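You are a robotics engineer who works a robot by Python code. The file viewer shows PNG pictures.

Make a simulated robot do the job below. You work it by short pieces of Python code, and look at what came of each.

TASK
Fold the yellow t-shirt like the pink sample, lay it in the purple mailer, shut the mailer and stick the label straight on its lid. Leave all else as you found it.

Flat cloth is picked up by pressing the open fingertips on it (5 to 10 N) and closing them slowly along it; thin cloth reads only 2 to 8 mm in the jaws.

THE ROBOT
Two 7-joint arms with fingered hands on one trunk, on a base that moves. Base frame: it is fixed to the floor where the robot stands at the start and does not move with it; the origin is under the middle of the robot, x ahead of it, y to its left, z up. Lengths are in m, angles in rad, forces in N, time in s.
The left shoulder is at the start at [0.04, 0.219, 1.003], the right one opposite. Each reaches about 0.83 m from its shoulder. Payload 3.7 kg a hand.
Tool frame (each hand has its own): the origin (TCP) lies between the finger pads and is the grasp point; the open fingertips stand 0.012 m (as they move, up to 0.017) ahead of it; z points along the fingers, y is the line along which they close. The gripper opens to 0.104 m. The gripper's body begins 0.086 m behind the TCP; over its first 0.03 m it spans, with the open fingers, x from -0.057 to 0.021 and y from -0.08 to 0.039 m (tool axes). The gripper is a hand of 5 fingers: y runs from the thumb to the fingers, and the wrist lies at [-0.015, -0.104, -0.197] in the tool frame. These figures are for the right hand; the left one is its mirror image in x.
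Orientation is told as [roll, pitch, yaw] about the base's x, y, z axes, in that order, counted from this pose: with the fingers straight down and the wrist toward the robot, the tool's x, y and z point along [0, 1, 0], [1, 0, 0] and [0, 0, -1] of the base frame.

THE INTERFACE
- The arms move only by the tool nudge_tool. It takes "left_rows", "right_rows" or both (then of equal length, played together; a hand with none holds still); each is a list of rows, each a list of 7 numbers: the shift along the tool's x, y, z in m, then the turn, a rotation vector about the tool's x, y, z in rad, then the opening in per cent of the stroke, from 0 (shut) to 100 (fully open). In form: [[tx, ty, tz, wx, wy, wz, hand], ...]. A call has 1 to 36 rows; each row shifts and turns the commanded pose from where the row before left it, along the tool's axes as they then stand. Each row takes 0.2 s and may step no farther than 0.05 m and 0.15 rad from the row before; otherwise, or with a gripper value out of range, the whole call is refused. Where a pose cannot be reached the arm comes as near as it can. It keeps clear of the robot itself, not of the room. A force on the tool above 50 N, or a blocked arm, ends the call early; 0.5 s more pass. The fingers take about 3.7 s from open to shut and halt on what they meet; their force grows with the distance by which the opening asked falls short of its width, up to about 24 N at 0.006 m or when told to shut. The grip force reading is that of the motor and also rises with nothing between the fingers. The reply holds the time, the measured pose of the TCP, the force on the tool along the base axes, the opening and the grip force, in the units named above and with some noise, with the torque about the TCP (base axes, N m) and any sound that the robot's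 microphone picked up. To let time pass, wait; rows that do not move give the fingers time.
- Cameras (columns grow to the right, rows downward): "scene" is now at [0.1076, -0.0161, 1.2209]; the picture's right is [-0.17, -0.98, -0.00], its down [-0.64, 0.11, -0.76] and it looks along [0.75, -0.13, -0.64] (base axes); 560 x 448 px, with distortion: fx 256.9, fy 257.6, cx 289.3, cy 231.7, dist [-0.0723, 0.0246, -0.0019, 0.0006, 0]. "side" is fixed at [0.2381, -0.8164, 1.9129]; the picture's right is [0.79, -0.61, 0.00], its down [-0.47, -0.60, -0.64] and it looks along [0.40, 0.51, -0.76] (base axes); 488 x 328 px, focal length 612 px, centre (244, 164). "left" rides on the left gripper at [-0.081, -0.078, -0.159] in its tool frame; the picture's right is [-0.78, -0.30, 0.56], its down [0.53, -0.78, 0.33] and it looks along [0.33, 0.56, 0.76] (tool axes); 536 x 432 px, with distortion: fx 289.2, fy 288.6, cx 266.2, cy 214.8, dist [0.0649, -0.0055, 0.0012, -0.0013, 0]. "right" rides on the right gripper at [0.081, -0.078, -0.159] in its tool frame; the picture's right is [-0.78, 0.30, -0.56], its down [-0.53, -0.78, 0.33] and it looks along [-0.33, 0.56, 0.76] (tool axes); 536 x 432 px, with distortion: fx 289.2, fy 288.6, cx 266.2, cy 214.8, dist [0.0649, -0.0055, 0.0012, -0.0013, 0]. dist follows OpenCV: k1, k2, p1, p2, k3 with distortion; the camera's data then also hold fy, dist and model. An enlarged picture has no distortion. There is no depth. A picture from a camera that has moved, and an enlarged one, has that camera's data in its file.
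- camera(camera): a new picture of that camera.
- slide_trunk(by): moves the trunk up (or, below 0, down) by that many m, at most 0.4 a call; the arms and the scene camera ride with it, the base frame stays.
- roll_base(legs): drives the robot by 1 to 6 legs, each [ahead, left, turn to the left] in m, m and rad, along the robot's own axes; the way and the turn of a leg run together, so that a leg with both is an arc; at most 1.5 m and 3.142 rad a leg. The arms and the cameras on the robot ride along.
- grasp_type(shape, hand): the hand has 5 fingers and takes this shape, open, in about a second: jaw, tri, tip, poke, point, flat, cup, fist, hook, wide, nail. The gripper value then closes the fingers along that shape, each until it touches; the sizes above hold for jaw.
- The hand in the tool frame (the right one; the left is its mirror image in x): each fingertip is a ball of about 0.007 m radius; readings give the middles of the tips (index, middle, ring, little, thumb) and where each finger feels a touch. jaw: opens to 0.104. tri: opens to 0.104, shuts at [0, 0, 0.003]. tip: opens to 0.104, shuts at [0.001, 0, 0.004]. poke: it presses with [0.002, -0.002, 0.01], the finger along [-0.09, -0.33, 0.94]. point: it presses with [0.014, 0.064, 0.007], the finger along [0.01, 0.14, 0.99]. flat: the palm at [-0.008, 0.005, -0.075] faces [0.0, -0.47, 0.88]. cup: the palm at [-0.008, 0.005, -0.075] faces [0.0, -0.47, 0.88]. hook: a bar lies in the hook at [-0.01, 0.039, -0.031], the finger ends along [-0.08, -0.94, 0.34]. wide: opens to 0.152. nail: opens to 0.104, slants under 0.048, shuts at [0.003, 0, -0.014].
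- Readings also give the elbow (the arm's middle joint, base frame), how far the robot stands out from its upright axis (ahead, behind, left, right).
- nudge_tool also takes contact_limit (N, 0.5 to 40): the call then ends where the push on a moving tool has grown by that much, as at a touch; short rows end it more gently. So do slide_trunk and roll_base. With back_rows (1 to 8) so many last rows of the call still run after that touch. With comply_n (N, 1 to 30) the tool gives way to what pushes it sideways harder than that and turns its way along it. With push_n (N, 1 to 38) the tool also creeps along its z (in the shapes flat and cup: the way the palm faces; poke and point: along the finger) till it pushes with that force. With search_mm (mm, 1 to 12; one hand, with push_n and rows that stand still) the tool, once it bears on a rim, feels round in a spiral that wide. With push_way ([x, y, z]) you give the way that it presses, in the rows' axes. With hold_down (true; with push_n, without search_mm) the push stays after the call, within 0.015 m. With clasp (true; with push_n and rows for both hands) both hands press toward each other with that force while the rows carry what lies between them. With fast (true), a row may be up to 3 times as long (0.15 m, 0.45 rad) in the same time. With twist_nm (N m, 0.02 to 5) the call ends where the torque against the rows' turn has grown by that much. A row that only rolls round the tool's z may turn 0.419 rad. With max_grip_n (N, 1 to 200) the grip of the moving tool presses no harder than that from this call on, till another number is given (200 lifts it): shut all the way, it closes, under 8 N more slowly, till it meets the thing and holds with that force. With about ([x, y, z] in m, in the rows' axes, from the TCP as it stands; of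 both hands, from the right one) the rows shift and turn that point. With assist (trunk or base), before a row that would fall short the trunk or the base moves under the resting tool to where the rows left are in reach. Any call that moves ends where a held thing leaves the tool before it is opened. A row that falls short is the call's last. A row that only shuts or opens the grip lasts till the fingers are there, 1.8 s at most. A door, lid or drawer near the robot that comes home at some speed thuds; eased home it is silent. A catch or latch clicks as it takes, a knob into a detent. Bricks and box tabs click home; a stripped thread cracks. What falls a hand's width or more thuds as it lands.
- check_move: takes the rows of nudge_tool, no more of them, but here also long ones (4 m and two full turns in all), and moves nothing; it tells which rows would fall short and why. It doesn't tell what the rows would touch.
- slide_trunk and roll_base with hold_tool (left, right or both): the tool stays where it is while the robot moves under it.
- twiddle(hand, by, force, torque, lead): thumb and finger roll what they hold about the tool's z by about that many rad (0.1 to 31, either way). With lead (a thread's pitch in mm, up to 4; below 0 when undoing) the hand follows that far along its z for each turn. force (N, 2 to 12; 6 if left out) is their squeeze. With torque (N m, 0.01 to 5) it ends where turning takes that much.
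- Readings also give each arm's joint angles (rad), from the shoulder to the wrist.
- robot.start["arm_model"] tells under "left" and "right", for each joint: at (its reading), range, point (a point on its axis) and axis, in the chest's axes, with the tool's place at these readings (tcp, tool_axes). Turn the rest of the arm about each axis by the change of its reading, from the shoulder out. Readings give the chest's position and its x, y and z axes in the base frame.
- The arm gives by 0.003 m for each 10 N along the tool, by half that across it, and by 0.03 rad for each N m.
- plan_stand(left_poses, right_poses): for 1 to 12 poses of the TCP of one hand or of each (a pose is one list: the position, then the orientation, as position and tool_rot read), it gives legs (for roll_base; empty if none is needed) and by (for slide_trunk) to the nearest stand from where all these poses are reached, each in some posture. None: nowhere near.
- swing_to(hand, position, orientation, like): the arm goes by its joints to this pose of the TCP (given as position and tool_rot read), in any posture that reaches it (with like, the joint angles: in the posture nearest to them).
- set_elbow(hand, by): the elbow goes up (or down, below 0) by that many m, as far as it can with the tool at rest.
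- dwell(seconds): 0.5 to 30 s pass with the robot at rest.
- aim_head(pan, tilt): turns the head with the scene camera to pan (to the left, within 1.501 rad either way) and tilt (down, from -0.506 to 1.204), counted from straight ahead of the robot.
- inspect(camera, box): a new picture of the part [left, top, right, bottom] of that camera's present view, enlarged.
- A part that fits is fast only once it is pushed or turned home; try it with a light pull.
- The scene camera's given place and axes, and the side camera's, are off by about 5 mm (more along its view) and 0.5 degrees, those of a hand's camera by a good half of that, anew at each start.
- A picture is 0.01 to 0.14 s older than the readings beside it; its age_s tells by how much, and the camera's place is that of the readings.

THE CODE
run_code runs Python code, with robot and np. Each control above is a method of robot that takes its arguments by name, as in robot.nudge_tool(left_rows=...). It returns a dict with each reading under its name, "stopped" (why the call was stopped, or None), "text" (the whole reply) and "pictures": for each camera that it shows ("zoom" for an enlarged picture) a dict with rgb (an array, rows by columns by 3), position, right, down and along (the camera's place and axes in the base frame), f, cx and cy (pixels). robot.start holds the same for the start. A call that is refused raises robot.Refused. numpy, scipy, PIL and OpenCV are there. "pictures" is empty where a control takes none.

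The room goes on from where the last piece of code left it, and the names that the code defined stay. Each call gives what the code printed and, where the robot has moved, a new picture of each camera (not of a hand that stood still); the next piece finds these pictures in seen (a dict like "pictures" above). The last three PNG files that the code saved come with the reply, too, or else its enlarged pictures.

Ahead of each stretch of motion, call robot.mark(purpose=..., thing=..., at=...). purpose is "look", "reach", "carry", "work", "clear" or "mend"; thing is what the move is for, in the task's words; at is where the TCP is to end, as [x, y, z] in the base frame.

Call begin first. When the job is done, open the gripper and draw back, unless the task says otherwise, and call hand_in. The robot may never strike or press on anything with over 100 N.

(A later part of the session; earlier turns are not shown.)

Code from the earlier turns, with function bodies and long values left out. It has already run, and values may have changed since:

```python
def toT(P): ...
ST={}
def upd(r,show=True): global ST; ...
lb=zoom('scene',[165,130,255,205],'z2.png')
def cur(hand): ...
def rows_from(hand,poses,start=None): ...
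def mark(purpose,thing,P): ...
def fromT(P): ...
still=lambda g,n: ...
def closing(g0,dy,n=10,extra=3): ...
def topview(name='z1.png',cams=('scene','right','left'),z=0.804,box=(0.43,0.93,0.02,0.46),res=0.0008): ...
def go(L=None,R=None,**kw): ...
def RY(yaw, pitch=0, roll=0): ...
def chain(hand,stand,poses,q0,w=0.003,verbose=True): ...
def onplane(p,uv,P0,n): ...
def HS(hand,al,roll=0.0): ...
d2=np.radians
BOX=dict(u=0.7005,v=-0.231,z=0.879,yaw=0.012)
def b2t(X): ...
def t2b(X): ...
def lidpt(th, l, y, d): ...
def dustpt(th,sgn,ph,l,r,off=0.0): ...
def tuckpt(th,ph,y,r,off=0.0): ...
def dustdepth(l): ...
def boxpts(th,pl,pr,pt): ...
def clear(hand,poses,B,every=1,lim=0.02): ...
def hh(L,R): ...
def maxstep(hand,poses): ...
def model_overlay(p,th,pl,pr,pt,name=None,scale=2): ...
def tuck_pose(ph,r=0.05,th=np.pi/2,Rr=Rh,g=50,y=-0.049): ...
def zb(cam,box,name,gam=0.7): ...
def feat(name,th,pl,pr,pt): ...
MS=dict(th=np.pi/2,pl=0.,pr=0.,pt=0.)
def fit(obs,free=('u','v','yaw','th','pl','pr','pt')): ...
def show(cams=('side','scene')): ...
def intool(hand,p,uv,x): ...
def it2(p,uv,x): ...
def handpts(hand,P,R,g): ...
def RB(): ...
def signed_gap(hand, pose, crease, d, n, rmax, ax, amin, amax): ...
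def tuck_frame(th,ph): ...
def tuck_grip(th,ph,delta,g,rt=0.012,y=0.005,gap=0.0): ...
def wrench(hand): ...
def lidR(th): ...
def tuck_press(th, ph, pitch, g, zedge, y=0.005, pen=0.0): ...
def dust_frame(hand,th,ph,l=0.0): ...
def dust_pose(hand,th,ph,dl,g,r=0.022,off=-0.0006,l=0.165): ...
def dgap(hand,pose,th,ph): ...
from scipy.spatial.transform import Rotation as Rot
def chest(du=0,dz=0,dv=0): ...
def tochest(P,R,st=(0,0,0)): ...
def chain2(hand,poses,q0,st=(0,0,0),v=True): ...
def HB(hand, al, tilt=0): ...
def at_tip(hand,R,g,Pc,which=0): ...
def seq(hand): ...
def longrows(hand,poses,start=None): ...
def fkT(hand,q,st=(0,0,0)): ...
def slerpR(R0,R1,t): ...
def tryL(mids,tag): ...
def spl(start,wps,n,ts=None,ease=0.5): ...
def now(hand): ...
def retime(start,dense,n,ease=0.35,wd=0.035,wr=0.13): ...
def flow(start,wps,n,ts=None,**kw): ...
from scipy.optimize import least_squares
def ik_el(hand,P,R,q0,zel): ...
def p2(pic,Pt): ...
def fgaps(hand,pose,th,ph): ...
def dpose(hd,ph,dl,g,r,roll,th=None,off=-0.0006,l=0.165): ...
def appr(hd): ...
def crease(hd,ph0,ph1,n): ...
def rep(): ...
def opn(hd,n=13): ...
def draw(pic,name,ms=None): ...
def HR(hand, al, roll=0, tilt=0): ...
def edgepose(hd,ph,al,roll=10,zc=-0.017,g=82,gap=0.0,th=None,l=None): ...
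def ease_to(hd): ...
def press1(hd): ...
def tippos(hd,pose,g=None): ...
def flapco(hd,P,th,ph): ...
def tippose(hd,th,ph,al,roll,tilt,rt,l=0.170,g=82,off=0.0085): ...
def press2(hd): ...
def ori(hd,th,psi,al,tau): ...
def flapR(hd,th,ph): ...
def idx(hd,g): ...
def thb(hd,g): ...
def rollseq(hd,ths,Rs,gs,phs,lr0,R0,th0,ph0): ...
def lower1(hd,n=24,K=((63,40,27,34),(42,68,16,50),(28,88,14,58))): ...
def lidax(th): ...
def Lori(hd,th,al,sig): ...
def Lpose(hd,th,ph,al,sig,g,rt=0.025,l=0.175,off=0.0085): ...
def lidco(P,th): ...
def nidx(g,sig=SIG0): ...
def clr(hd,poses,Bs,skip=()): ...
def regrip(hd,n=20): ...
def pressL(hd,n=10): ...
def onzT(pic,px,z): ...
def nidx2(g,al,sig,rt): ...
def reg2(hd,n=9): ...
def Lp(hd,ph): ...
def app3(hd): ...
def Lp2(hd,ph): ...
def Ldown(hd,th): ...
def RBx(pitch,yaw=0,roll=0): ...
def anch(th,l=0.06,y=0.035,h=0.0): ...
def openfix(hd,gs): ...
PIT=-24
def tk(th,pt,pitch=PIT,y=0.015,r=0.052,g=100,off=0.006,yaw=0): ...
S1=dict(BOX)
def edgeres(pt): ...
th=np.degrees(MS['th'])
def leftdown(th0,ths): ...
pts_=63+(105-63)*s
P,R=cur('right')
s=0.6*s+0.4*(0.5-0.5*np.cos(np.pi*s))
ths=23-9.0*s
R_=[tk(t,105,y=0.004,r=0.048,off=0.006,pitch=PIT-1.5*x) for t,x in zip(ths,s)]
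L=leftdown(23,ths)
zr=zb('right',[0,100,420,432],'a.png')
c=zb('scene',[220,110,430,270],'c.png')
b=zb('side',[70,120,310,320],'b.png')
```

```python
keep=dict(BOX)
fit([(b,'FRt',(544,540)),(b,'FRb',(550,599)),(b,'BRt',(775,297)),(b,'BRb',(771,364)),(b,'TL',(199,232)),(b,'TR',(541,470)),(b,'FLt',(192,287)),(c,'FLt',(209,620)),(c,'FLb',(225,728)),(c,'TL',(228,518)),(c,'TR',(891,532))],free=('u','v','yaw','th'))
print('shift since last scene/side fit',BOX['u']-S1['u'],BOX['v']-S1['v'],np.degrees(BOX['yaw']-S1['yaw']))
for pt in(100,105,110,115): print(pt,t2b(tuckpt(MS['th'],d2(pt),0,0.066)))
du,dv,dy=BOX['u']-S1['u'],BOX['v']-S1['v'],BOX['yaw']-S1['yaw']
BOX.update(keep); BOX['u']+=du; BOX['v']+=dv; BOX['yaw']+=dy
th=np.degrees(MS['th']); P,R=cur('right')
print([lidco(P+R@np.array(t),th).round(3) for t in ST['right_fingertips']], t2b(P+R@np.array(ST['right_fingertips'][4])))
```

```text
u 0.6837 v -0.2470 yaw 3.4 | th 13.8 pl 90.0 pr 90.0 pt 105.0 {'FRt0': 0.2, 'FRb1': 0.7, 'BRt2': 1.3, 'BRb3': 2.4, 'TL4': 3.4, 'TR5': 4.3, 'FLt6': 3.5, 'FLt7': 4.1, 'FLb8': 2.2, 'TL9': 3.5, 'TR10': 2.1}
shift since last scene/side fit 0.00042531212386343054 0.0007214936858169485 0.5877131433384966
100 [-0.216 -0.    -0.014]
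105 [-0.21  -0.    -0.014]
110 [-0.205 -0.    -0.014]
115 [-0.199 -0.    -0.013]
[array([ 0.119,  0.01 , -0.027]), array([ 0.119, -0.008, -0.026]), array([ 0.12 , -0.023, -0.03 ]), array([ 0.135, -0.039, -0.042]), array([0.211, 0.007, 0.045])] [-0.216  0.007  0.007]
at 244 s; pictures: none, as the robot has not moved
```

```python
def fing(th,h=0.0,l=0.150,pitch=-27,y=0.006):
    R=RBx(pitch); lh,nh=lidax(th); C=b2t(l*lh+np.array([0,y,0])-nh*(0.0078+h))
    return (C-R@idx('right',100),R,100)
P,R=cur('right')
w=[(P+RB()@np.array([-0.016,0,0.001]),R,100),fing(13,h=0.008),fing(12.3)]
R1=flow(now('right'),w,7,ts=[0.4,0.75,1.0],ease=0.2)
tt=[11,9.3,7.6,6,4.6,3.5,3.0]; R2=[fing(t) for t in tt]
L1=leftdown(14,np.linspace(13.8,12.4,7)); PLa,RLa=L1[-1][:2]
L2=[(PLa+RB()@np.array([-0.01*x*x,0.02*x*x,0.04*x]),RLa,15+20*x) for x in(0.0,0.08,0.25,0.5,0.75,0.93,1.0)]
R_=R1+R2; L=L1+L2; hh(L,R_); print(maxstep('right',R_))
clr('right',R_,[boxpts(d2(t),d2(90),d2(90),d2(100)) for t in [13.5]*4+[13,12.6,12.3]+tt],skip=('index tip','middle tip','ring tip'))
mark('work','lid of the purple mailer',R_[-1][0])
r=go(L,R_); rep()
MS['th']=d2(3); MS['pt']=d2(92)
zr=zb('right',[0,100,420,432],'a.png'); c=zb('scene',[220,110,430,270],'c.png'); b=zb('side',[70,120,310,320],'b.png')
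```

```text
hand-hand (np.float64(0.052), 'camera', 'palm')
(np.float64(0.007), np.float64(0.013))
right {'lid': (0.0116, 'little tip', 6), 'tuck': (-0.0006, 'thumb tip', 0), 'walls': (-0.0001, 'thumb tip', 0)}
t=249.1 stopped=None
 left T=[ 0.625 -0.197  0.945] rot=[-0.003 -0.248 -0.855] F=[0.4, 0.0, 0.2] w=0.0330 g=0.0
 right T=[ 0.478 -0.251  0.871] rot=[-0.002 -0.476  0.232] F=[-0.6, 0.4, 1.0] w=0.1026 g=0.0
  | right_touch: [[0.0057, 0.0518, 0.0091], -, -, -, -] | left joints allow a turn about the tool's z of: [0.349, -2.269] | right joints allow a turn about the tool's z of: [1.047, -4.538]
left q [ 1.27  0.22 -0.77  0.92  1.34 -1.16 -0.6 ] box [-0.053  0.045  0.066] w (array([ 0.39, -0.09,  0.2 ]), array([ 0.024,  0.056, -0.04 ])) touch None
right q [ 0.71  0.31 -1.    2.02 -0.16 -1.5   1.  ] box [-0.203 -0.    -0.008] w (array([-0.49,  0.53,  1.  ]), array([-0.058, -0.027, -0.1  ])) touch [[0.0057, 0.0518, 0.0091], None, None, None, None]
at 249 s; pictures: scene, right, left, side, a.png, c.png, b.png
```

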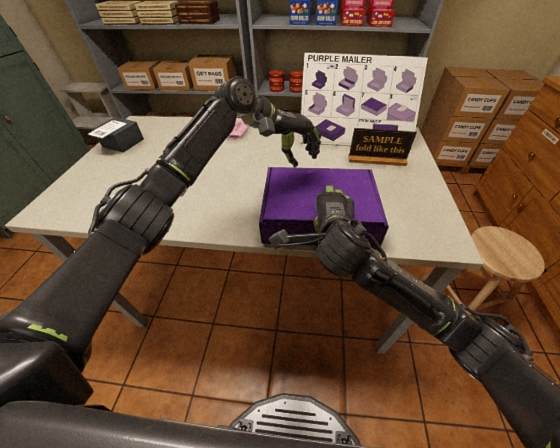

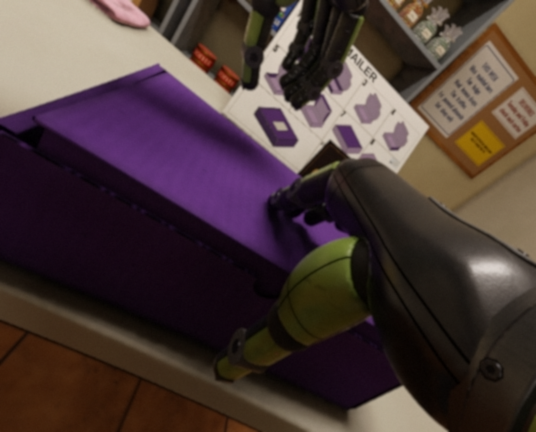

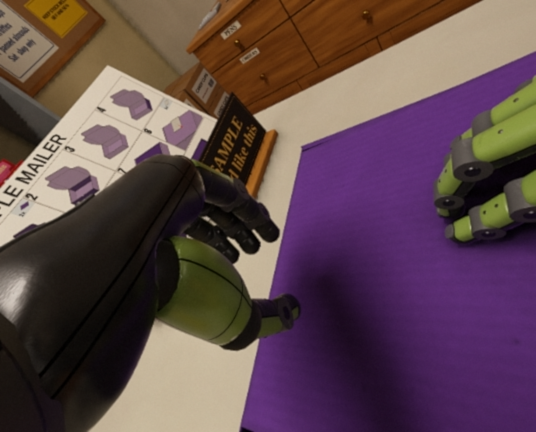

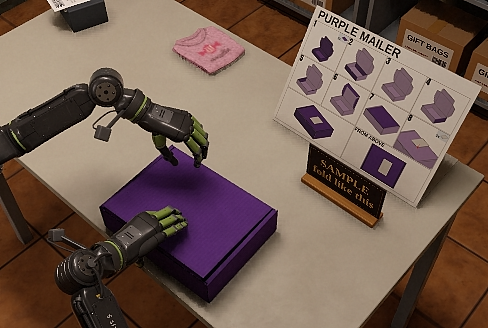

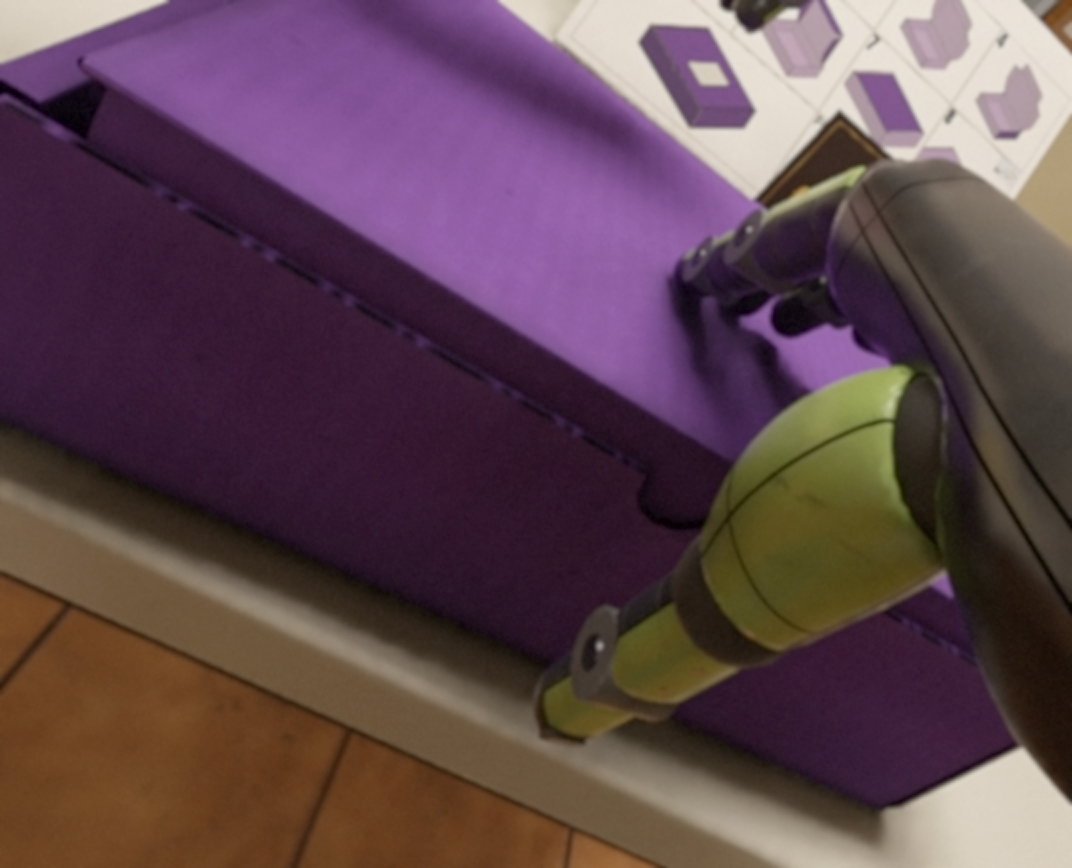

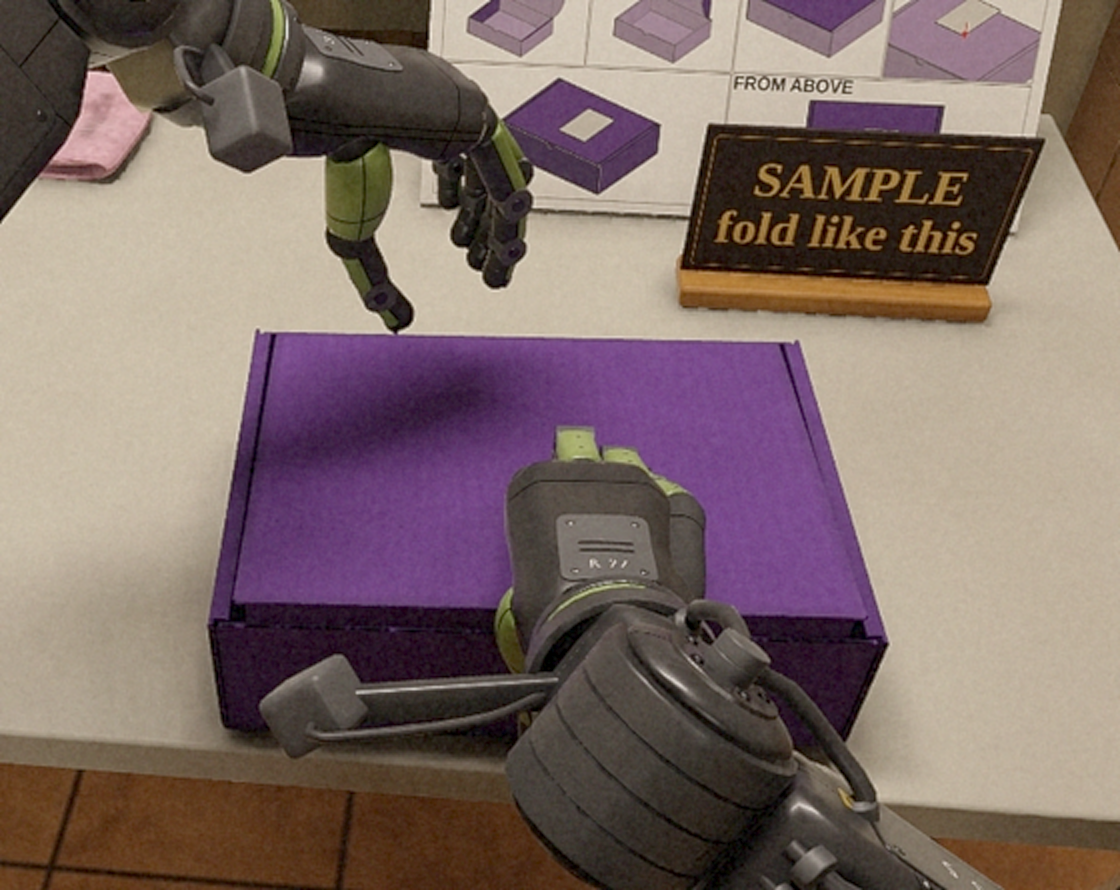

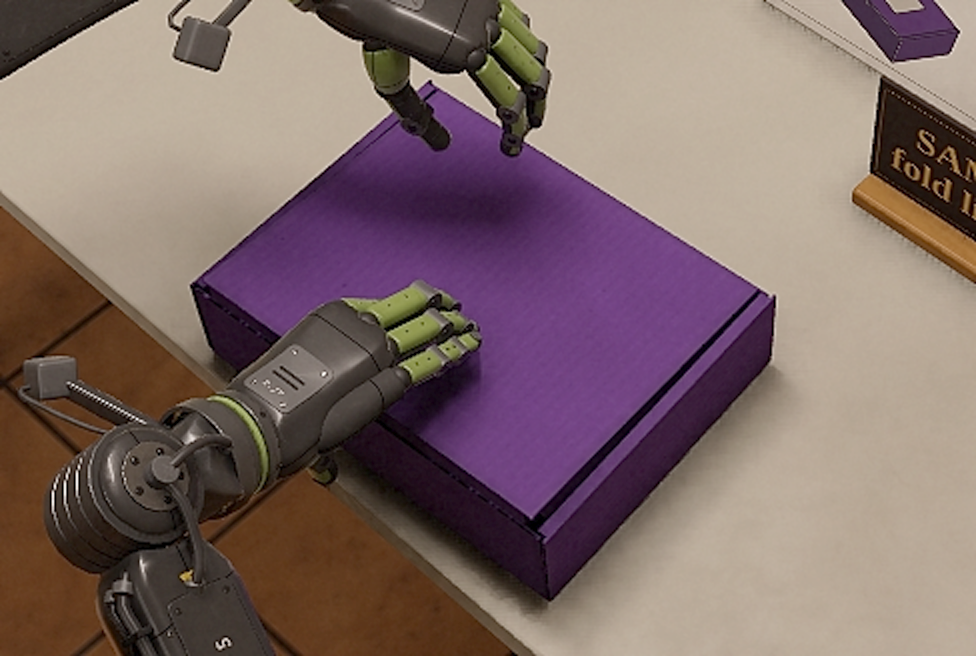

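```python
P,R=cur('right')
D=[(P+np.array([0,0,-d]),R,100) for d in(0.003,0.006,0.008,0.010,0.0115,0.013,0.014)]
mark('work','lid of the purple mailer',D[-1][0])
r=go(None,D,contact_limit=9); rep(); print(ST['text'][:200] if ST['stopped'] else '', [l for l in ST['text'].split('\n') if 'sound' in l or 'click' in l])
zr=zb('right',[0,60,420,400],'a.png'); c=zb('scene',[240,150,410,265],'c.png'); b=zb('side',[90,130,290,315],'b.png')
```

```text
t=250.9 stopped=None
 left T=[ 0.625 -0.197  0.945] rot=[-0.003 -0.248 -0.855] F=[0.3, -0.1, 0.2] w=0.0330 g=0.0
 right T=[ 0.477 -0.251  0.859] rot=[-0.002 -0.485  0.232] F=[0.1, 0.5, 4.0] w=0.1033 g=0.1
  | right_touch: [[0.0058, 0.0553, 0.0078], [-0.0107, 0.0571, 0.0089], -, -, -] | right joints allow a turn about the tool's z of: [1.222, -4.538]
left q [ 1.28  0.22 -0.76  0.92  1.34 -1.16 -0.6 ] box [-0.053  0.045  0.066] w (array([ 0.27, -0.17,  0.2 ]), array([ 0.038,  0.032, -0.03 ])) touch None
right q [ 0.7   0.32 -1.03  2.01 -0.18 -1.47  1.03] box [-0.203  0.    -0.02 ] w (array([0.21, 0.46, 4.  ]), array([-0.073, -0.178, -0.11 ])) touch [[0.0058, 0.0553, 0.0078], [-0.0107, 0.0571, 0.0089], None, None, None]
 []
at 251 s; pictures: scene, right, side, a.png, c.png, b.png
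```

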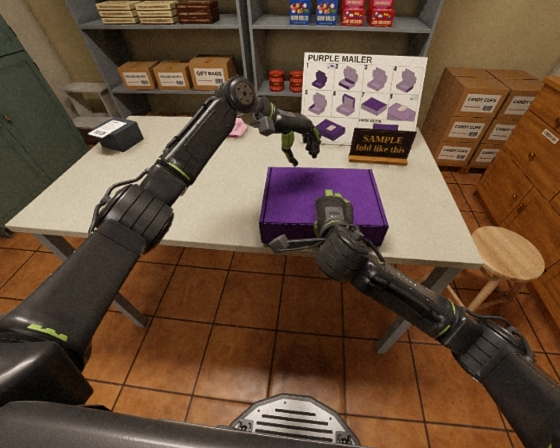

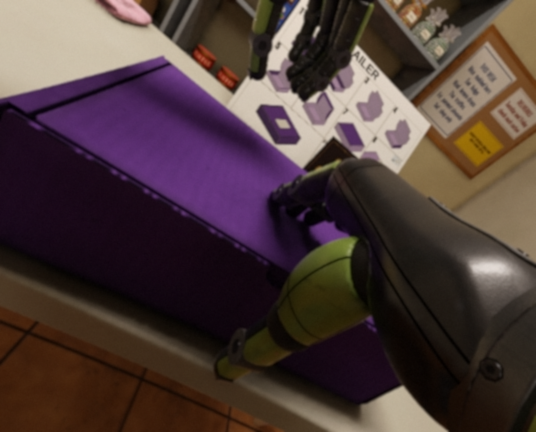

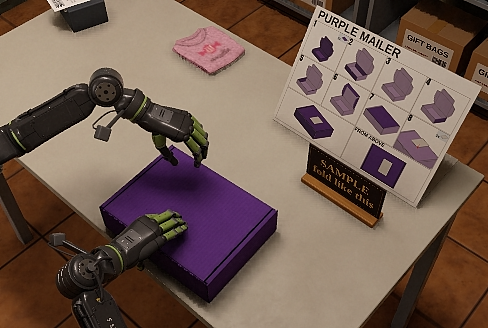

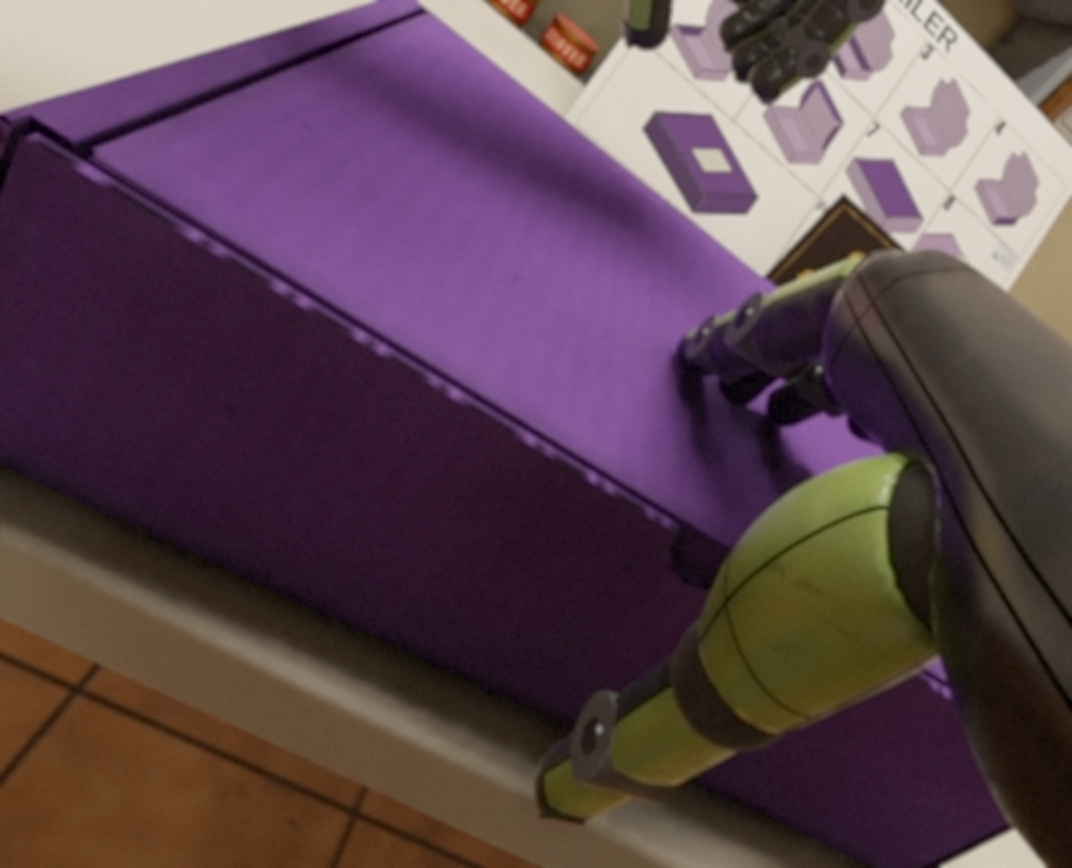

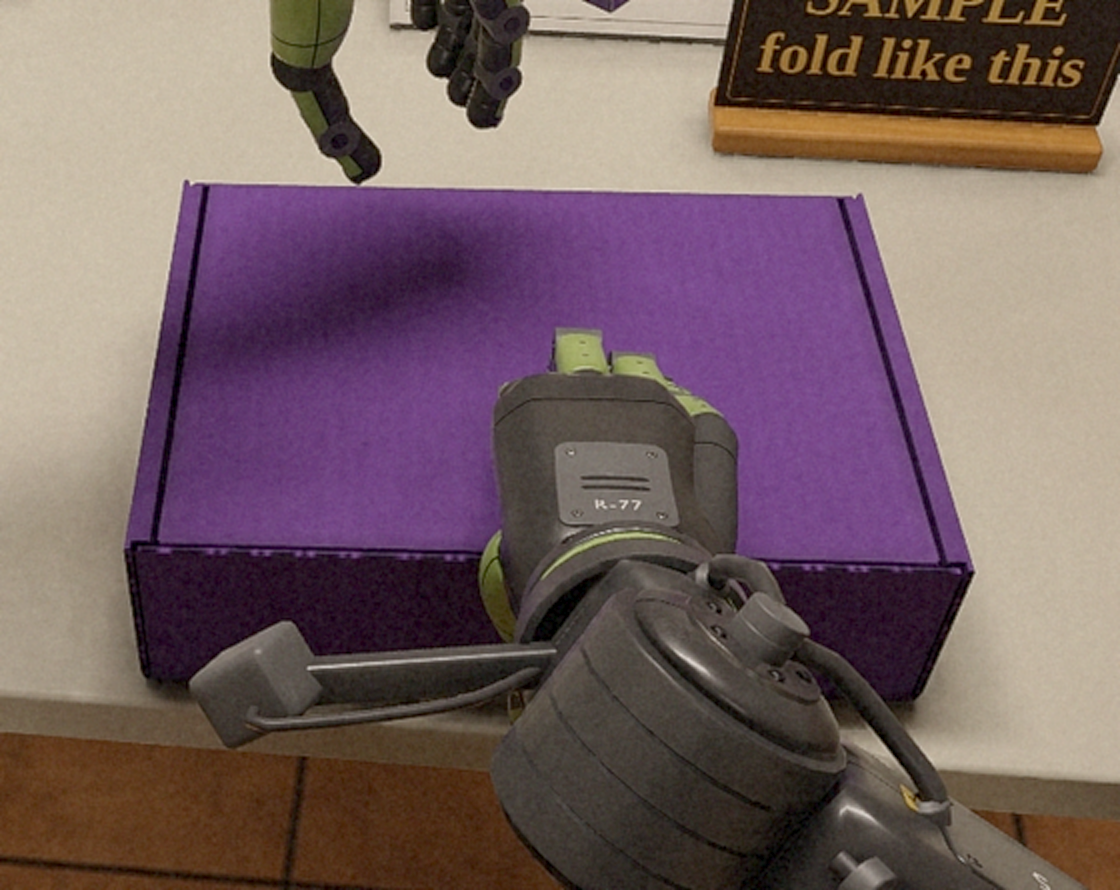

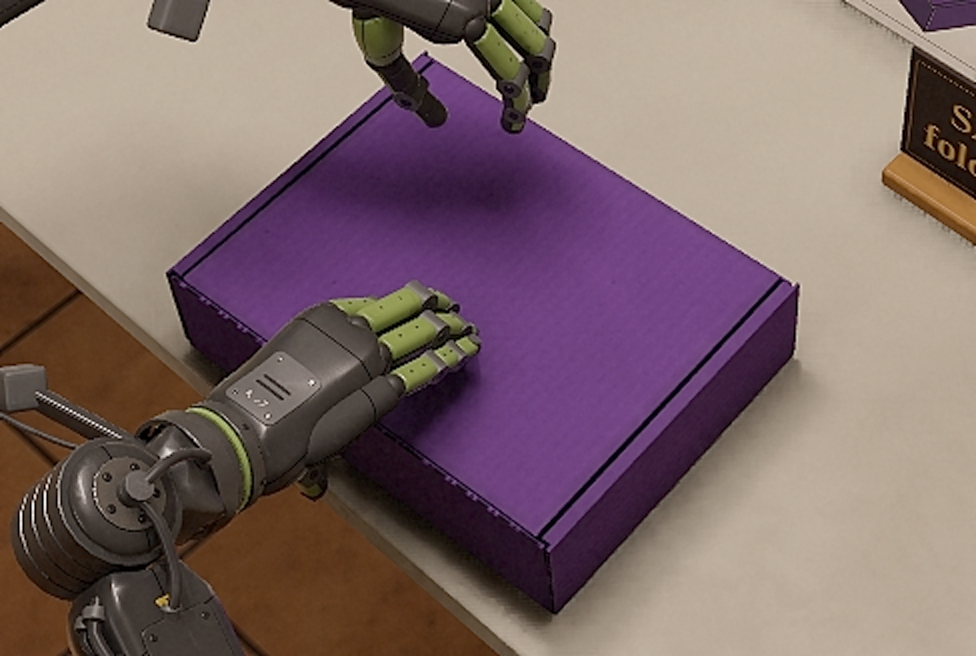

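```python
MS['th']=0.0; MS['pt']=d2(90)
d1=zb('scene',[75,105,155,165],'a.png'); d2_=zb('side',[30,0,130,60],'b.png')
from PIL import Image
Image.fromarray(lb['rgb']).resize((lb['rgb'].shape[1]*2,lb['rgb'].shape[0]*2),Image.BICUBIC).save('c.png')
print(toT(np.array(lb['position'])),lb['f'])
```

```text
[0.26  0.226 1.308] 1483.9
at 251 s; pictures: a.png, b.png, c.png
```

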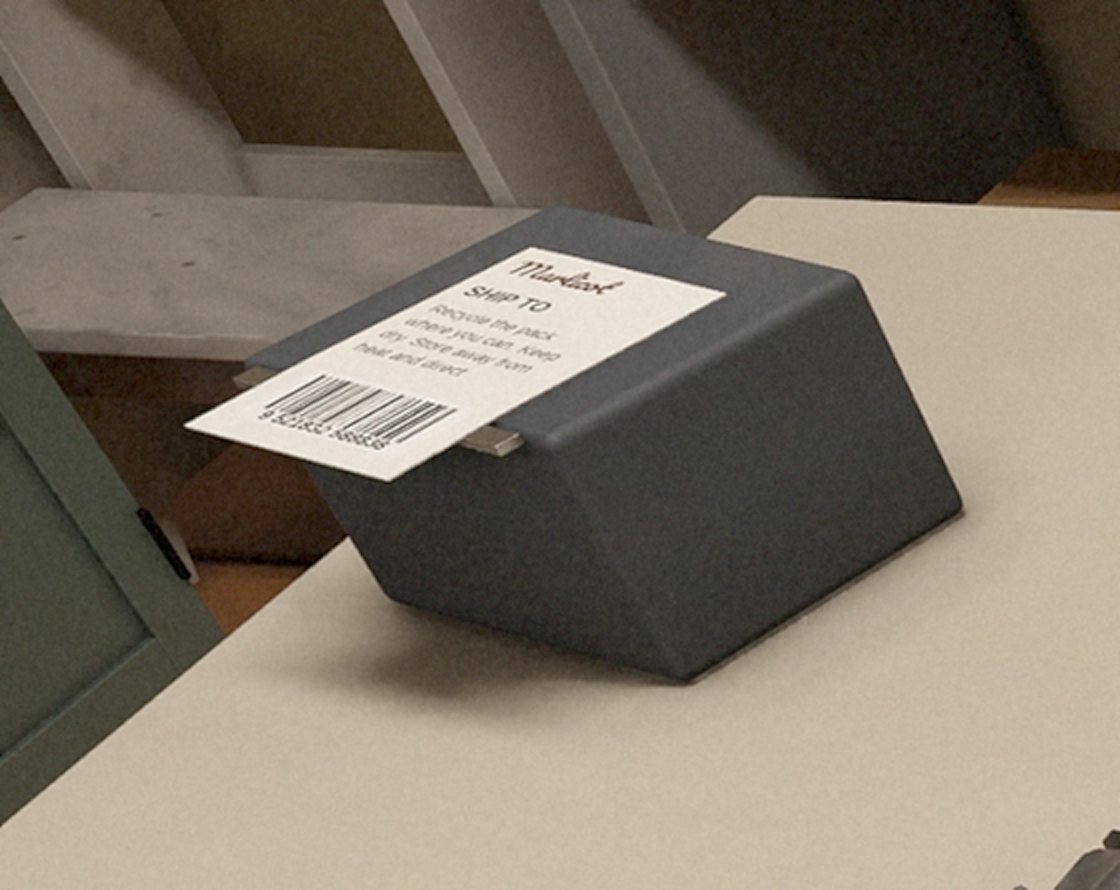

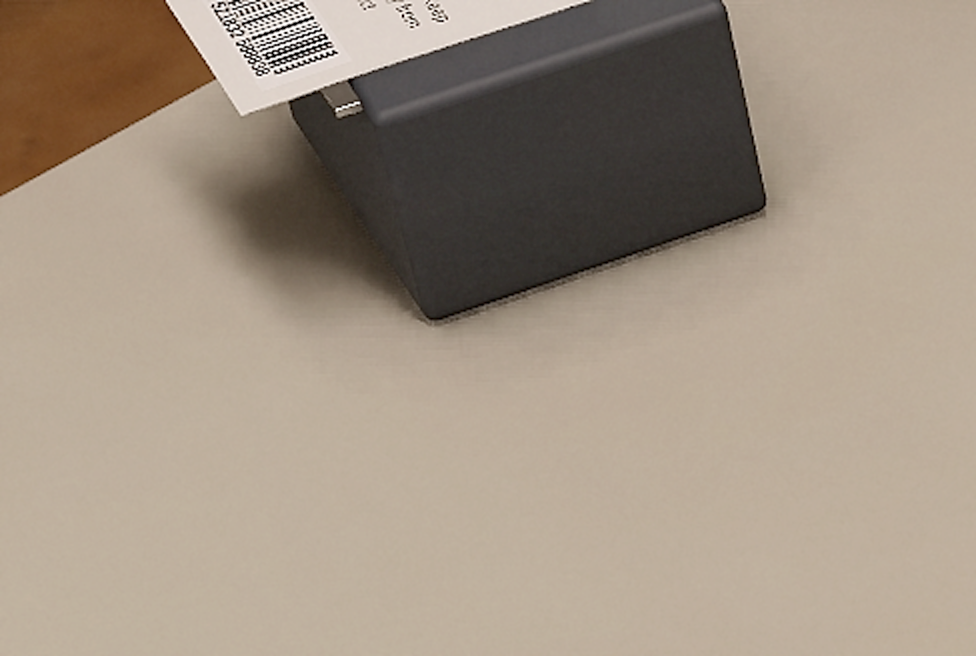

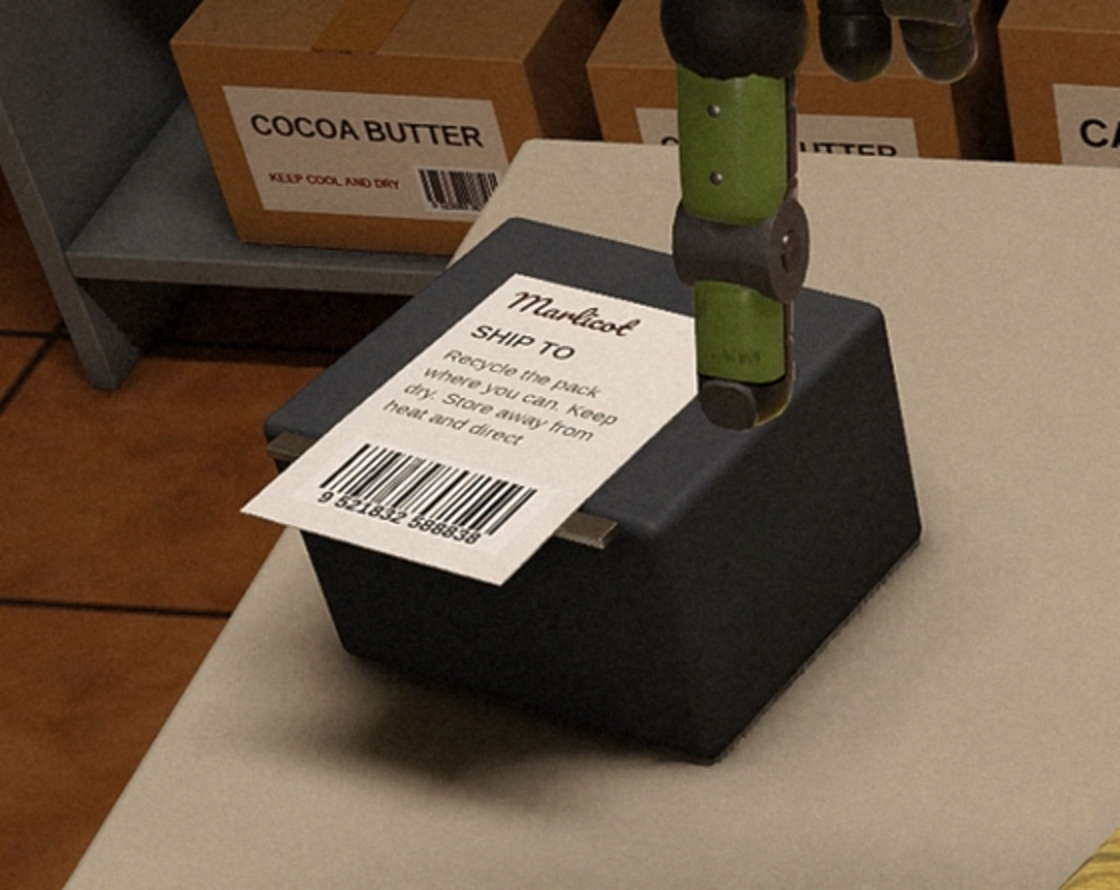

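```python
def triT(obs,x0=(0.8,0.5,0.87)):
    f=lambda X:np.concatenate([2*p2(p,X)+0.5-np.array(px) for p,px in obs]); s=least_squares(f,x0); return s.x,np.abs(s.fun).max()
LP={}
for nm,o in dict(nl=[(d1,(184,426)),(lb,(240,512))],nr=[(d1,(388,481)),(lb,(501,584))],nr3=[(d1,(388,481)),(lb,(501,584)),(d2_,(243,115))],fl=[(d1,(531,247)),(lb,(516,274))],
                 bfr=[(d1,(688,683)),(lb,(712,765))],bfr3=[(d1,(688,683)),(lb,(712,765)),(d2_,(432,322))],bfl=[(d1,(388,600)),(lb,(347,650))],bbr=[(d1,(963,512)),(lb,(922,538))],mr=[(d1,(499,448)),(lb,(603,540))]).items():
    LP[nm],e=triT(o); print(nm,LP[nm].round(4),round(e,1))
zt=LP['nr'][2]
def onzP(pic,px,z):
    f=least_squares(lambda x:2*p2(pic,np.array([x[0],x[1],z]))+0.5-np.array(px),[0.8,0.5]); return np.array([f.x[0],f.x[1],z])
for z in(zt,):
    C=[onzP(d1,px,z) for px in((184,426),(388,481),(727,293),(531,247))]; print(np.round(C,4))
    print('w',np.linalg.norm(C[0]-C[1]),np.linalg.norm(C[2]-C[3]),'len',np.linalg.norm(C[1]-C[2]),np.linalg.norm(C[0]-C[3]),'yaw',np.degrees(np.arctan2(*(C[3]-C[0])[[1,0]])),np.degrees(np.arctan2(*(C[2]-C[1])[[1,0]])))
```

```text
nl [0.837 0.595 0.868] 1.1
nr [0.814 0.521 0.868] 0.2
nr3 [0.806 0.515 0.873] 12.1
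fl [0.947 0.56  0.869] 0.2
bfr [0.84  0.491 0.794] 3.0
bfr3 [0.832 0.486 0.798] 10.0
bfl [0.874 0.603 0.795] 0.5
bbr [0.94  0.458 0.795] 0.1
mr [0.834 0.502 0.868] 0.1
[[0.837 0.594 0.868]
 [0.814 0.521 0.868]
 [0.925 0.488 0.868]
 [0.948 0.56  0.868]]
w 0.07650856381835376 0.07593983944885975 len 0.116236385661367 0.11568482343153581 yaw -16.8235636837921 -16.544506965342453
at 251 s; pictures: none, as the robot has not moved
```

```python
mark('clear','lid of the purple mailer',cur('right')[0]+np.array([0,0,0.11]))
r=robot.slide_trunk(by=0.11); upd(r); rep(); print(ST['trunk travel left (down, up)'],ST['chest position'])
zr=zb('right',[0,100,420,432],'a.png'); b=zb('side',[90,130,290,315],'b.png')
```

```text
t=252.8 stopped=None
 left T=[ 0.625 -0.197  1.054] rot=[-0.003 -0.248 -0.855] F=[0.1, 0.0, -0.1] w=0.0330 g=0.0
 right T=[ 0.478 -0.251  0.966] rot=[-0.002 -0.476  0.232] F=[-0.5, 0.4, 0.3] w=0.1020 g=0.1
left q [ 1.28  0.22 -0.78  0.92  1.35 -1.15 -0.6 ] box [-0.052  0.045  0.175] w (array([ 0.1 , -0.02, -0.1 ]), array([-0.01 ,  0.002, -0.01 ])) touch None
right q [ 0.7   0.32 -1.03  2.01 -0.18 -1.47  1.03] box [-0.203  0.     0.087] w (array([-0.39,  0.51,  0.3 ]), array([-0.056,  0.024, -0.08 ])) touch None
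[-0.45, 0.021] [-0.0001, -0.2307, 1.2129]
at 253 s; pictures: scene, right, left, side, a.png, b.png
```

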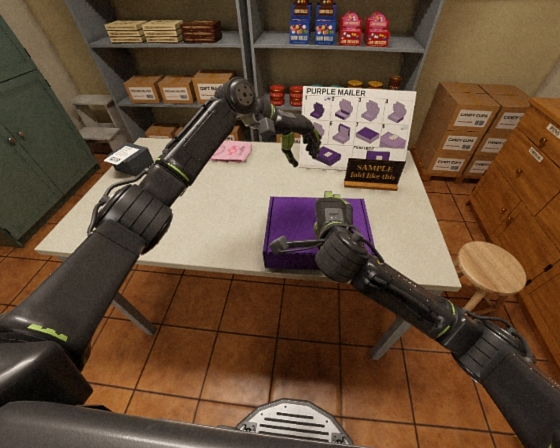

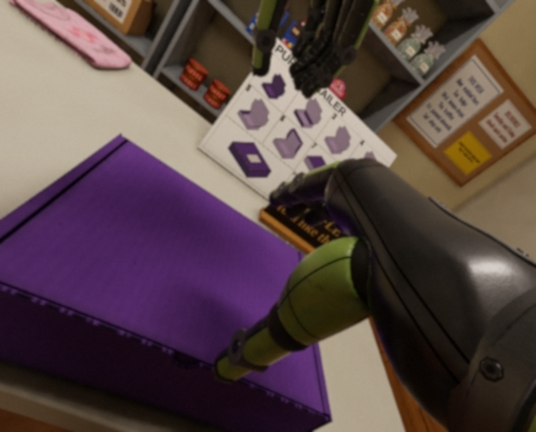

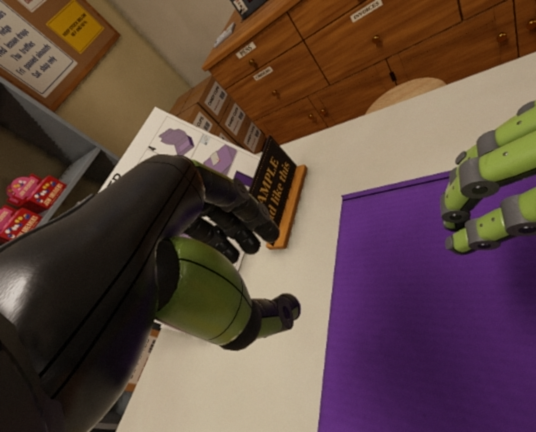

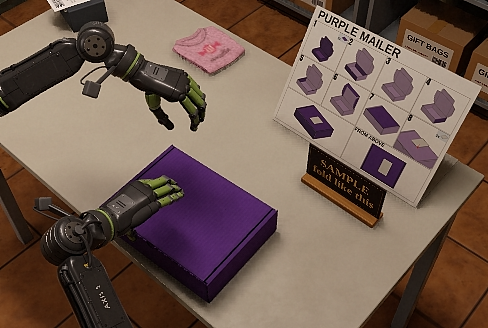

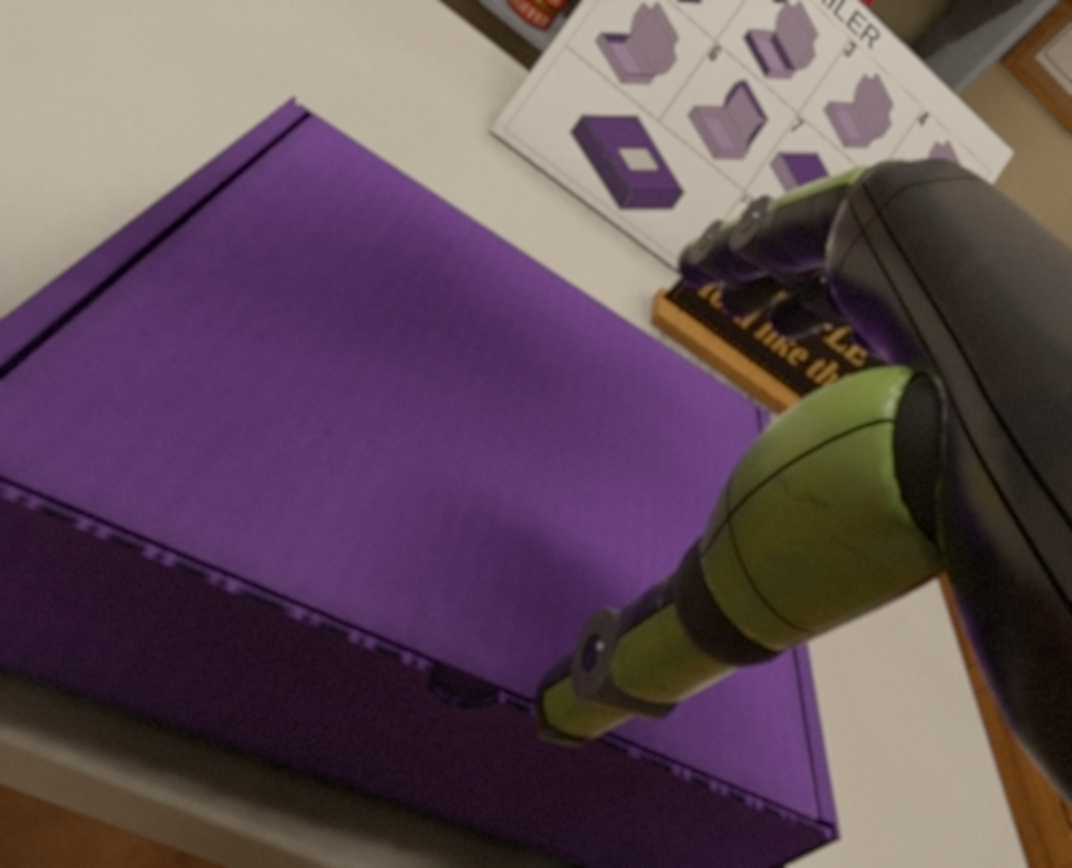

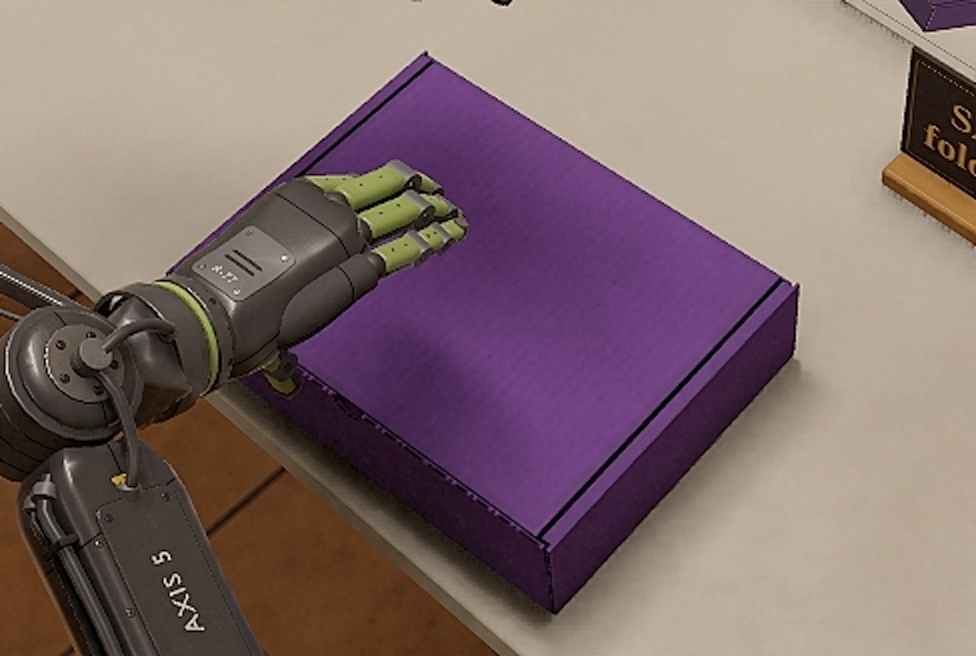

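```python
cam=np.array([0.26,0.226,1.308]); k_=(1.308-0.802)/(1.308-0.795)
LC_=[cam+(c_-cam)*k_ for c_ in C]; NE=0.5*(LC_[0]+LC_[1]); YL=-16.7; AX=np.array([np.cos(d2(YL)),np.sin(d2(YL)),0]); print(np.round(LC_,3),NE)
PG=-62; RG_=RY(d2(YL),d2(PG),0); print(RG_.T)
DU,DV=0.17,0.47
pre=(NE-0.07*AX+np.array([0,0,0.085]),RG_,30); grasp=(NE+0.012*AX,RG_,30)
pre0=(pre[0]-np.array([DU,DV,0]),RG_,30)
L=flow(now('left'),[pre0],16,ease=0.7); print(maxstep('left',L))
q,e=chain2('left',[('',p[0],p[1]) for p in L],ST['left_joint angles'],v=False); print(q[-1].round(2),e)
q2,e=chain2('left',[('pre',pre[0],RG_),('low',NE-0.04*AX,RG_),('grasp',grasp[0],RG_)],q[-1],st=(DU,0,DV))
pts=fkT('left',q2[-1],(DU,0,DV))[2]; print(pts[3:].round(3))
r=robot.check_move(left_rows=rows_from('left',L)); print(r['text'][:100])
```

```text
[[0.829 0.589 0.874]
 [0.807 0.517 0.874]
 [0.916 0.484 0.874]
 [0.938 0.556 0.874]] [0.818 0.553 0.874]
[[ 0.287  0.958  0.   ]
 [ 0.45  -0.135  0.883]
 [ 0.846 -0.254 -0.469]]
(np.float64(0.028), np.float64(0.096))
[ 0.24  0.38  0.17  1.42  1.94 -0.5  -1.53] 3.608113670547525e-05
  pre      [ 0.24  0.38  0.17  1.42  1.94 -0.5  -1.53] err 0.0000 0.000 elbow [0.26 0.58 0.93]
  low      [ 0.39  0.22  0.3   1.    2.06 -0.72 -1.97] err 0.0001 0.000 elbow [0.3  0.54 0.93]
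  grasp    [ 0.6   0.2   0.31  0.7   2.08 -0.76 -2.13] err 0.0001 0.000 elbow [0.36 0.53 0.97]
[[0.359 0.53  0.967]
 [0.439 0.56  0.925]
 [0.62  0.628 0.875]
 [0.672 0.612 0.884]]
every row is in reach
left fingertips at the last pose, as now bent (base frame): [[0.568, 0.195, 0.
at 253 s; pictures: scene, side
```

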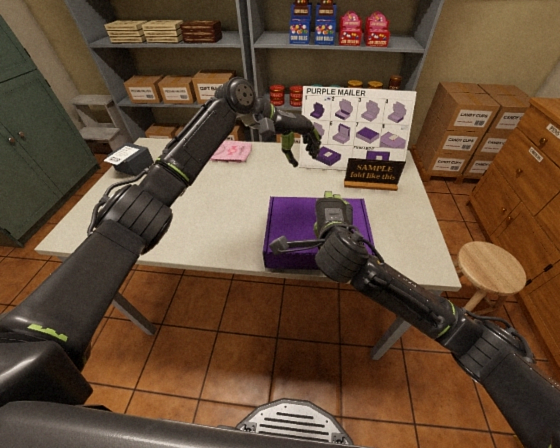

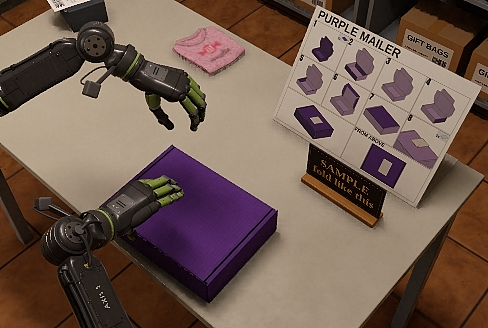

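```python
DU,DV=0.175,0.56
pre0=(pre[0]-np.array([DU,DV,0]),RG_,30)
L=flow(now('left'),[pre0],15,ease=0.7); print(maxstep('left',L),pre0[0])
B=boxpts(**MS); clr('left',L,B); hh(L,[now('right')]*len(L))
mark('reach','label',pre[0])
r=go(L,None); rep()
if not ST['stopped']:
    hd_=ST['robot x, y, heading'][2]-0.175; c_,s_=np.cos(hd_),np.sin(hd_)
    r=robot.roll_base(legs=[[DU*c_+DV*s_,-DU*s_+DV*c_,0]]); upd(r); print(r['stopped'],toT(np.array(ST['chest position'])),ST['robot x, y, heading'])
    print(cur('left')[0],toT(np.array(ST['left_elbow'])))
```

```text
(np.float64(0.022), np.float64(0.103)) [0.576 0.013 0.959]
left {}
hand-hand (np.float64(0.096), 'camera', 'camera')
t=256.9 stopped=None
 left T=[0.575 0.013 0.96 ] rot=[-0.005 -1.078 -0.112] F=[0.0, 0.3, -0.2] w=0.0297 g=0.0
 right T=[ 0.478 -0.25   0.967] rot=[-0.002 -0.476  0.232] F=[-0.4, 0.5, 0.3] w=0.1020 g=0.1
  | left joints allow a turn about the tool's z of: [4.712, -0.524]
left q [ 0.26  0.64 -0.4   1.59  1.    0.13 -0.33] box [-0.09   0.258  0.081] w (array([ 0.07,  0.29, -0.2 ]), array([-0.019, -0.037, -0.05 ])) touch None
right q [ 0.7   0.32 -1.03  2.   -0.18 -1.47  1.03] box [-0.203  0.001  0.088] w (array([-0.27,  0.58,  0.3 ]), array([-0.054,  0.033, -0.07 ])) touch None
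t=260.9 stopped=None
 left T=[0.759 0.57  0.96 ] rot=[-0.007 -1.079 -0.127] F=[0.2, 0.2, -0.2] w=0.0297 g=0.1
 right T=[0.657 0.308 0.968] rot=[-0.003 -0.476  0.217] F=[-0.5, 0.5, 0.3] w=0.1020 g=0.2
None [0.138 0.341 1.213] [0.0742, 0.3596, 0.154]
[0.759 0.57  0.96 ] [0.269 0.739 0.968]
at 261 s; pictures: scene, right, left, side
```

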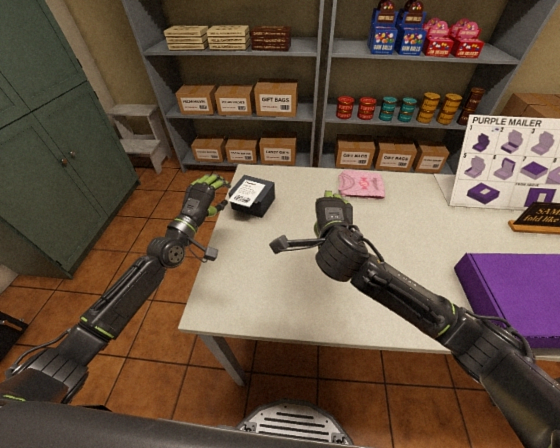

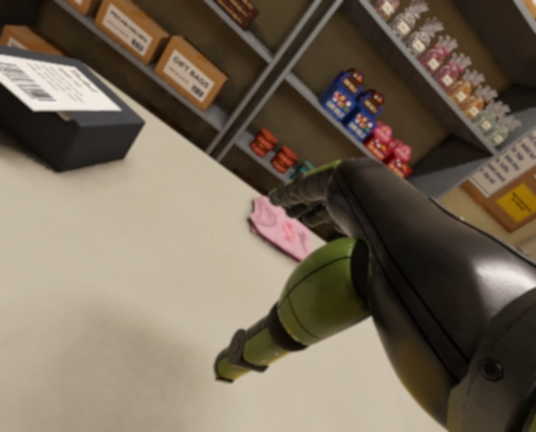

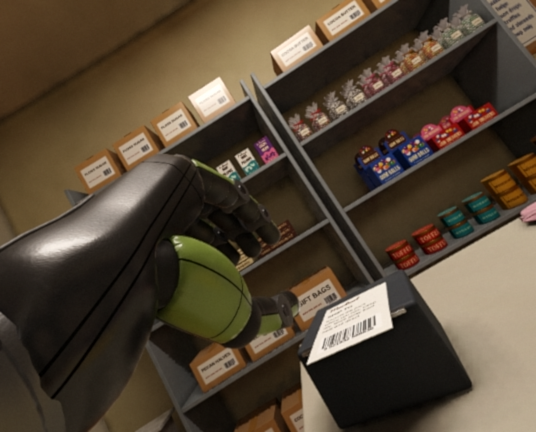

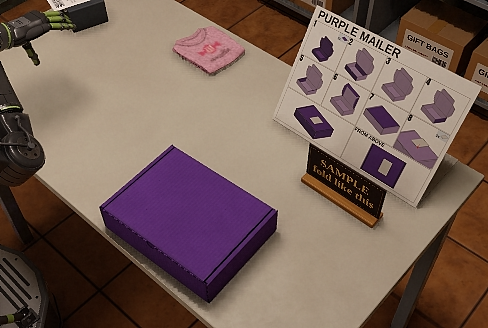

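```python
zl=zb('left',[280,260,440,390],'a.png'); c=zb('scene',[215,165,290,225],'b.png'); zr=zb('right',[0,20,160,150],'c.png')
```

```text
at 261 s; pictures: a.png, b.png, c.png
```

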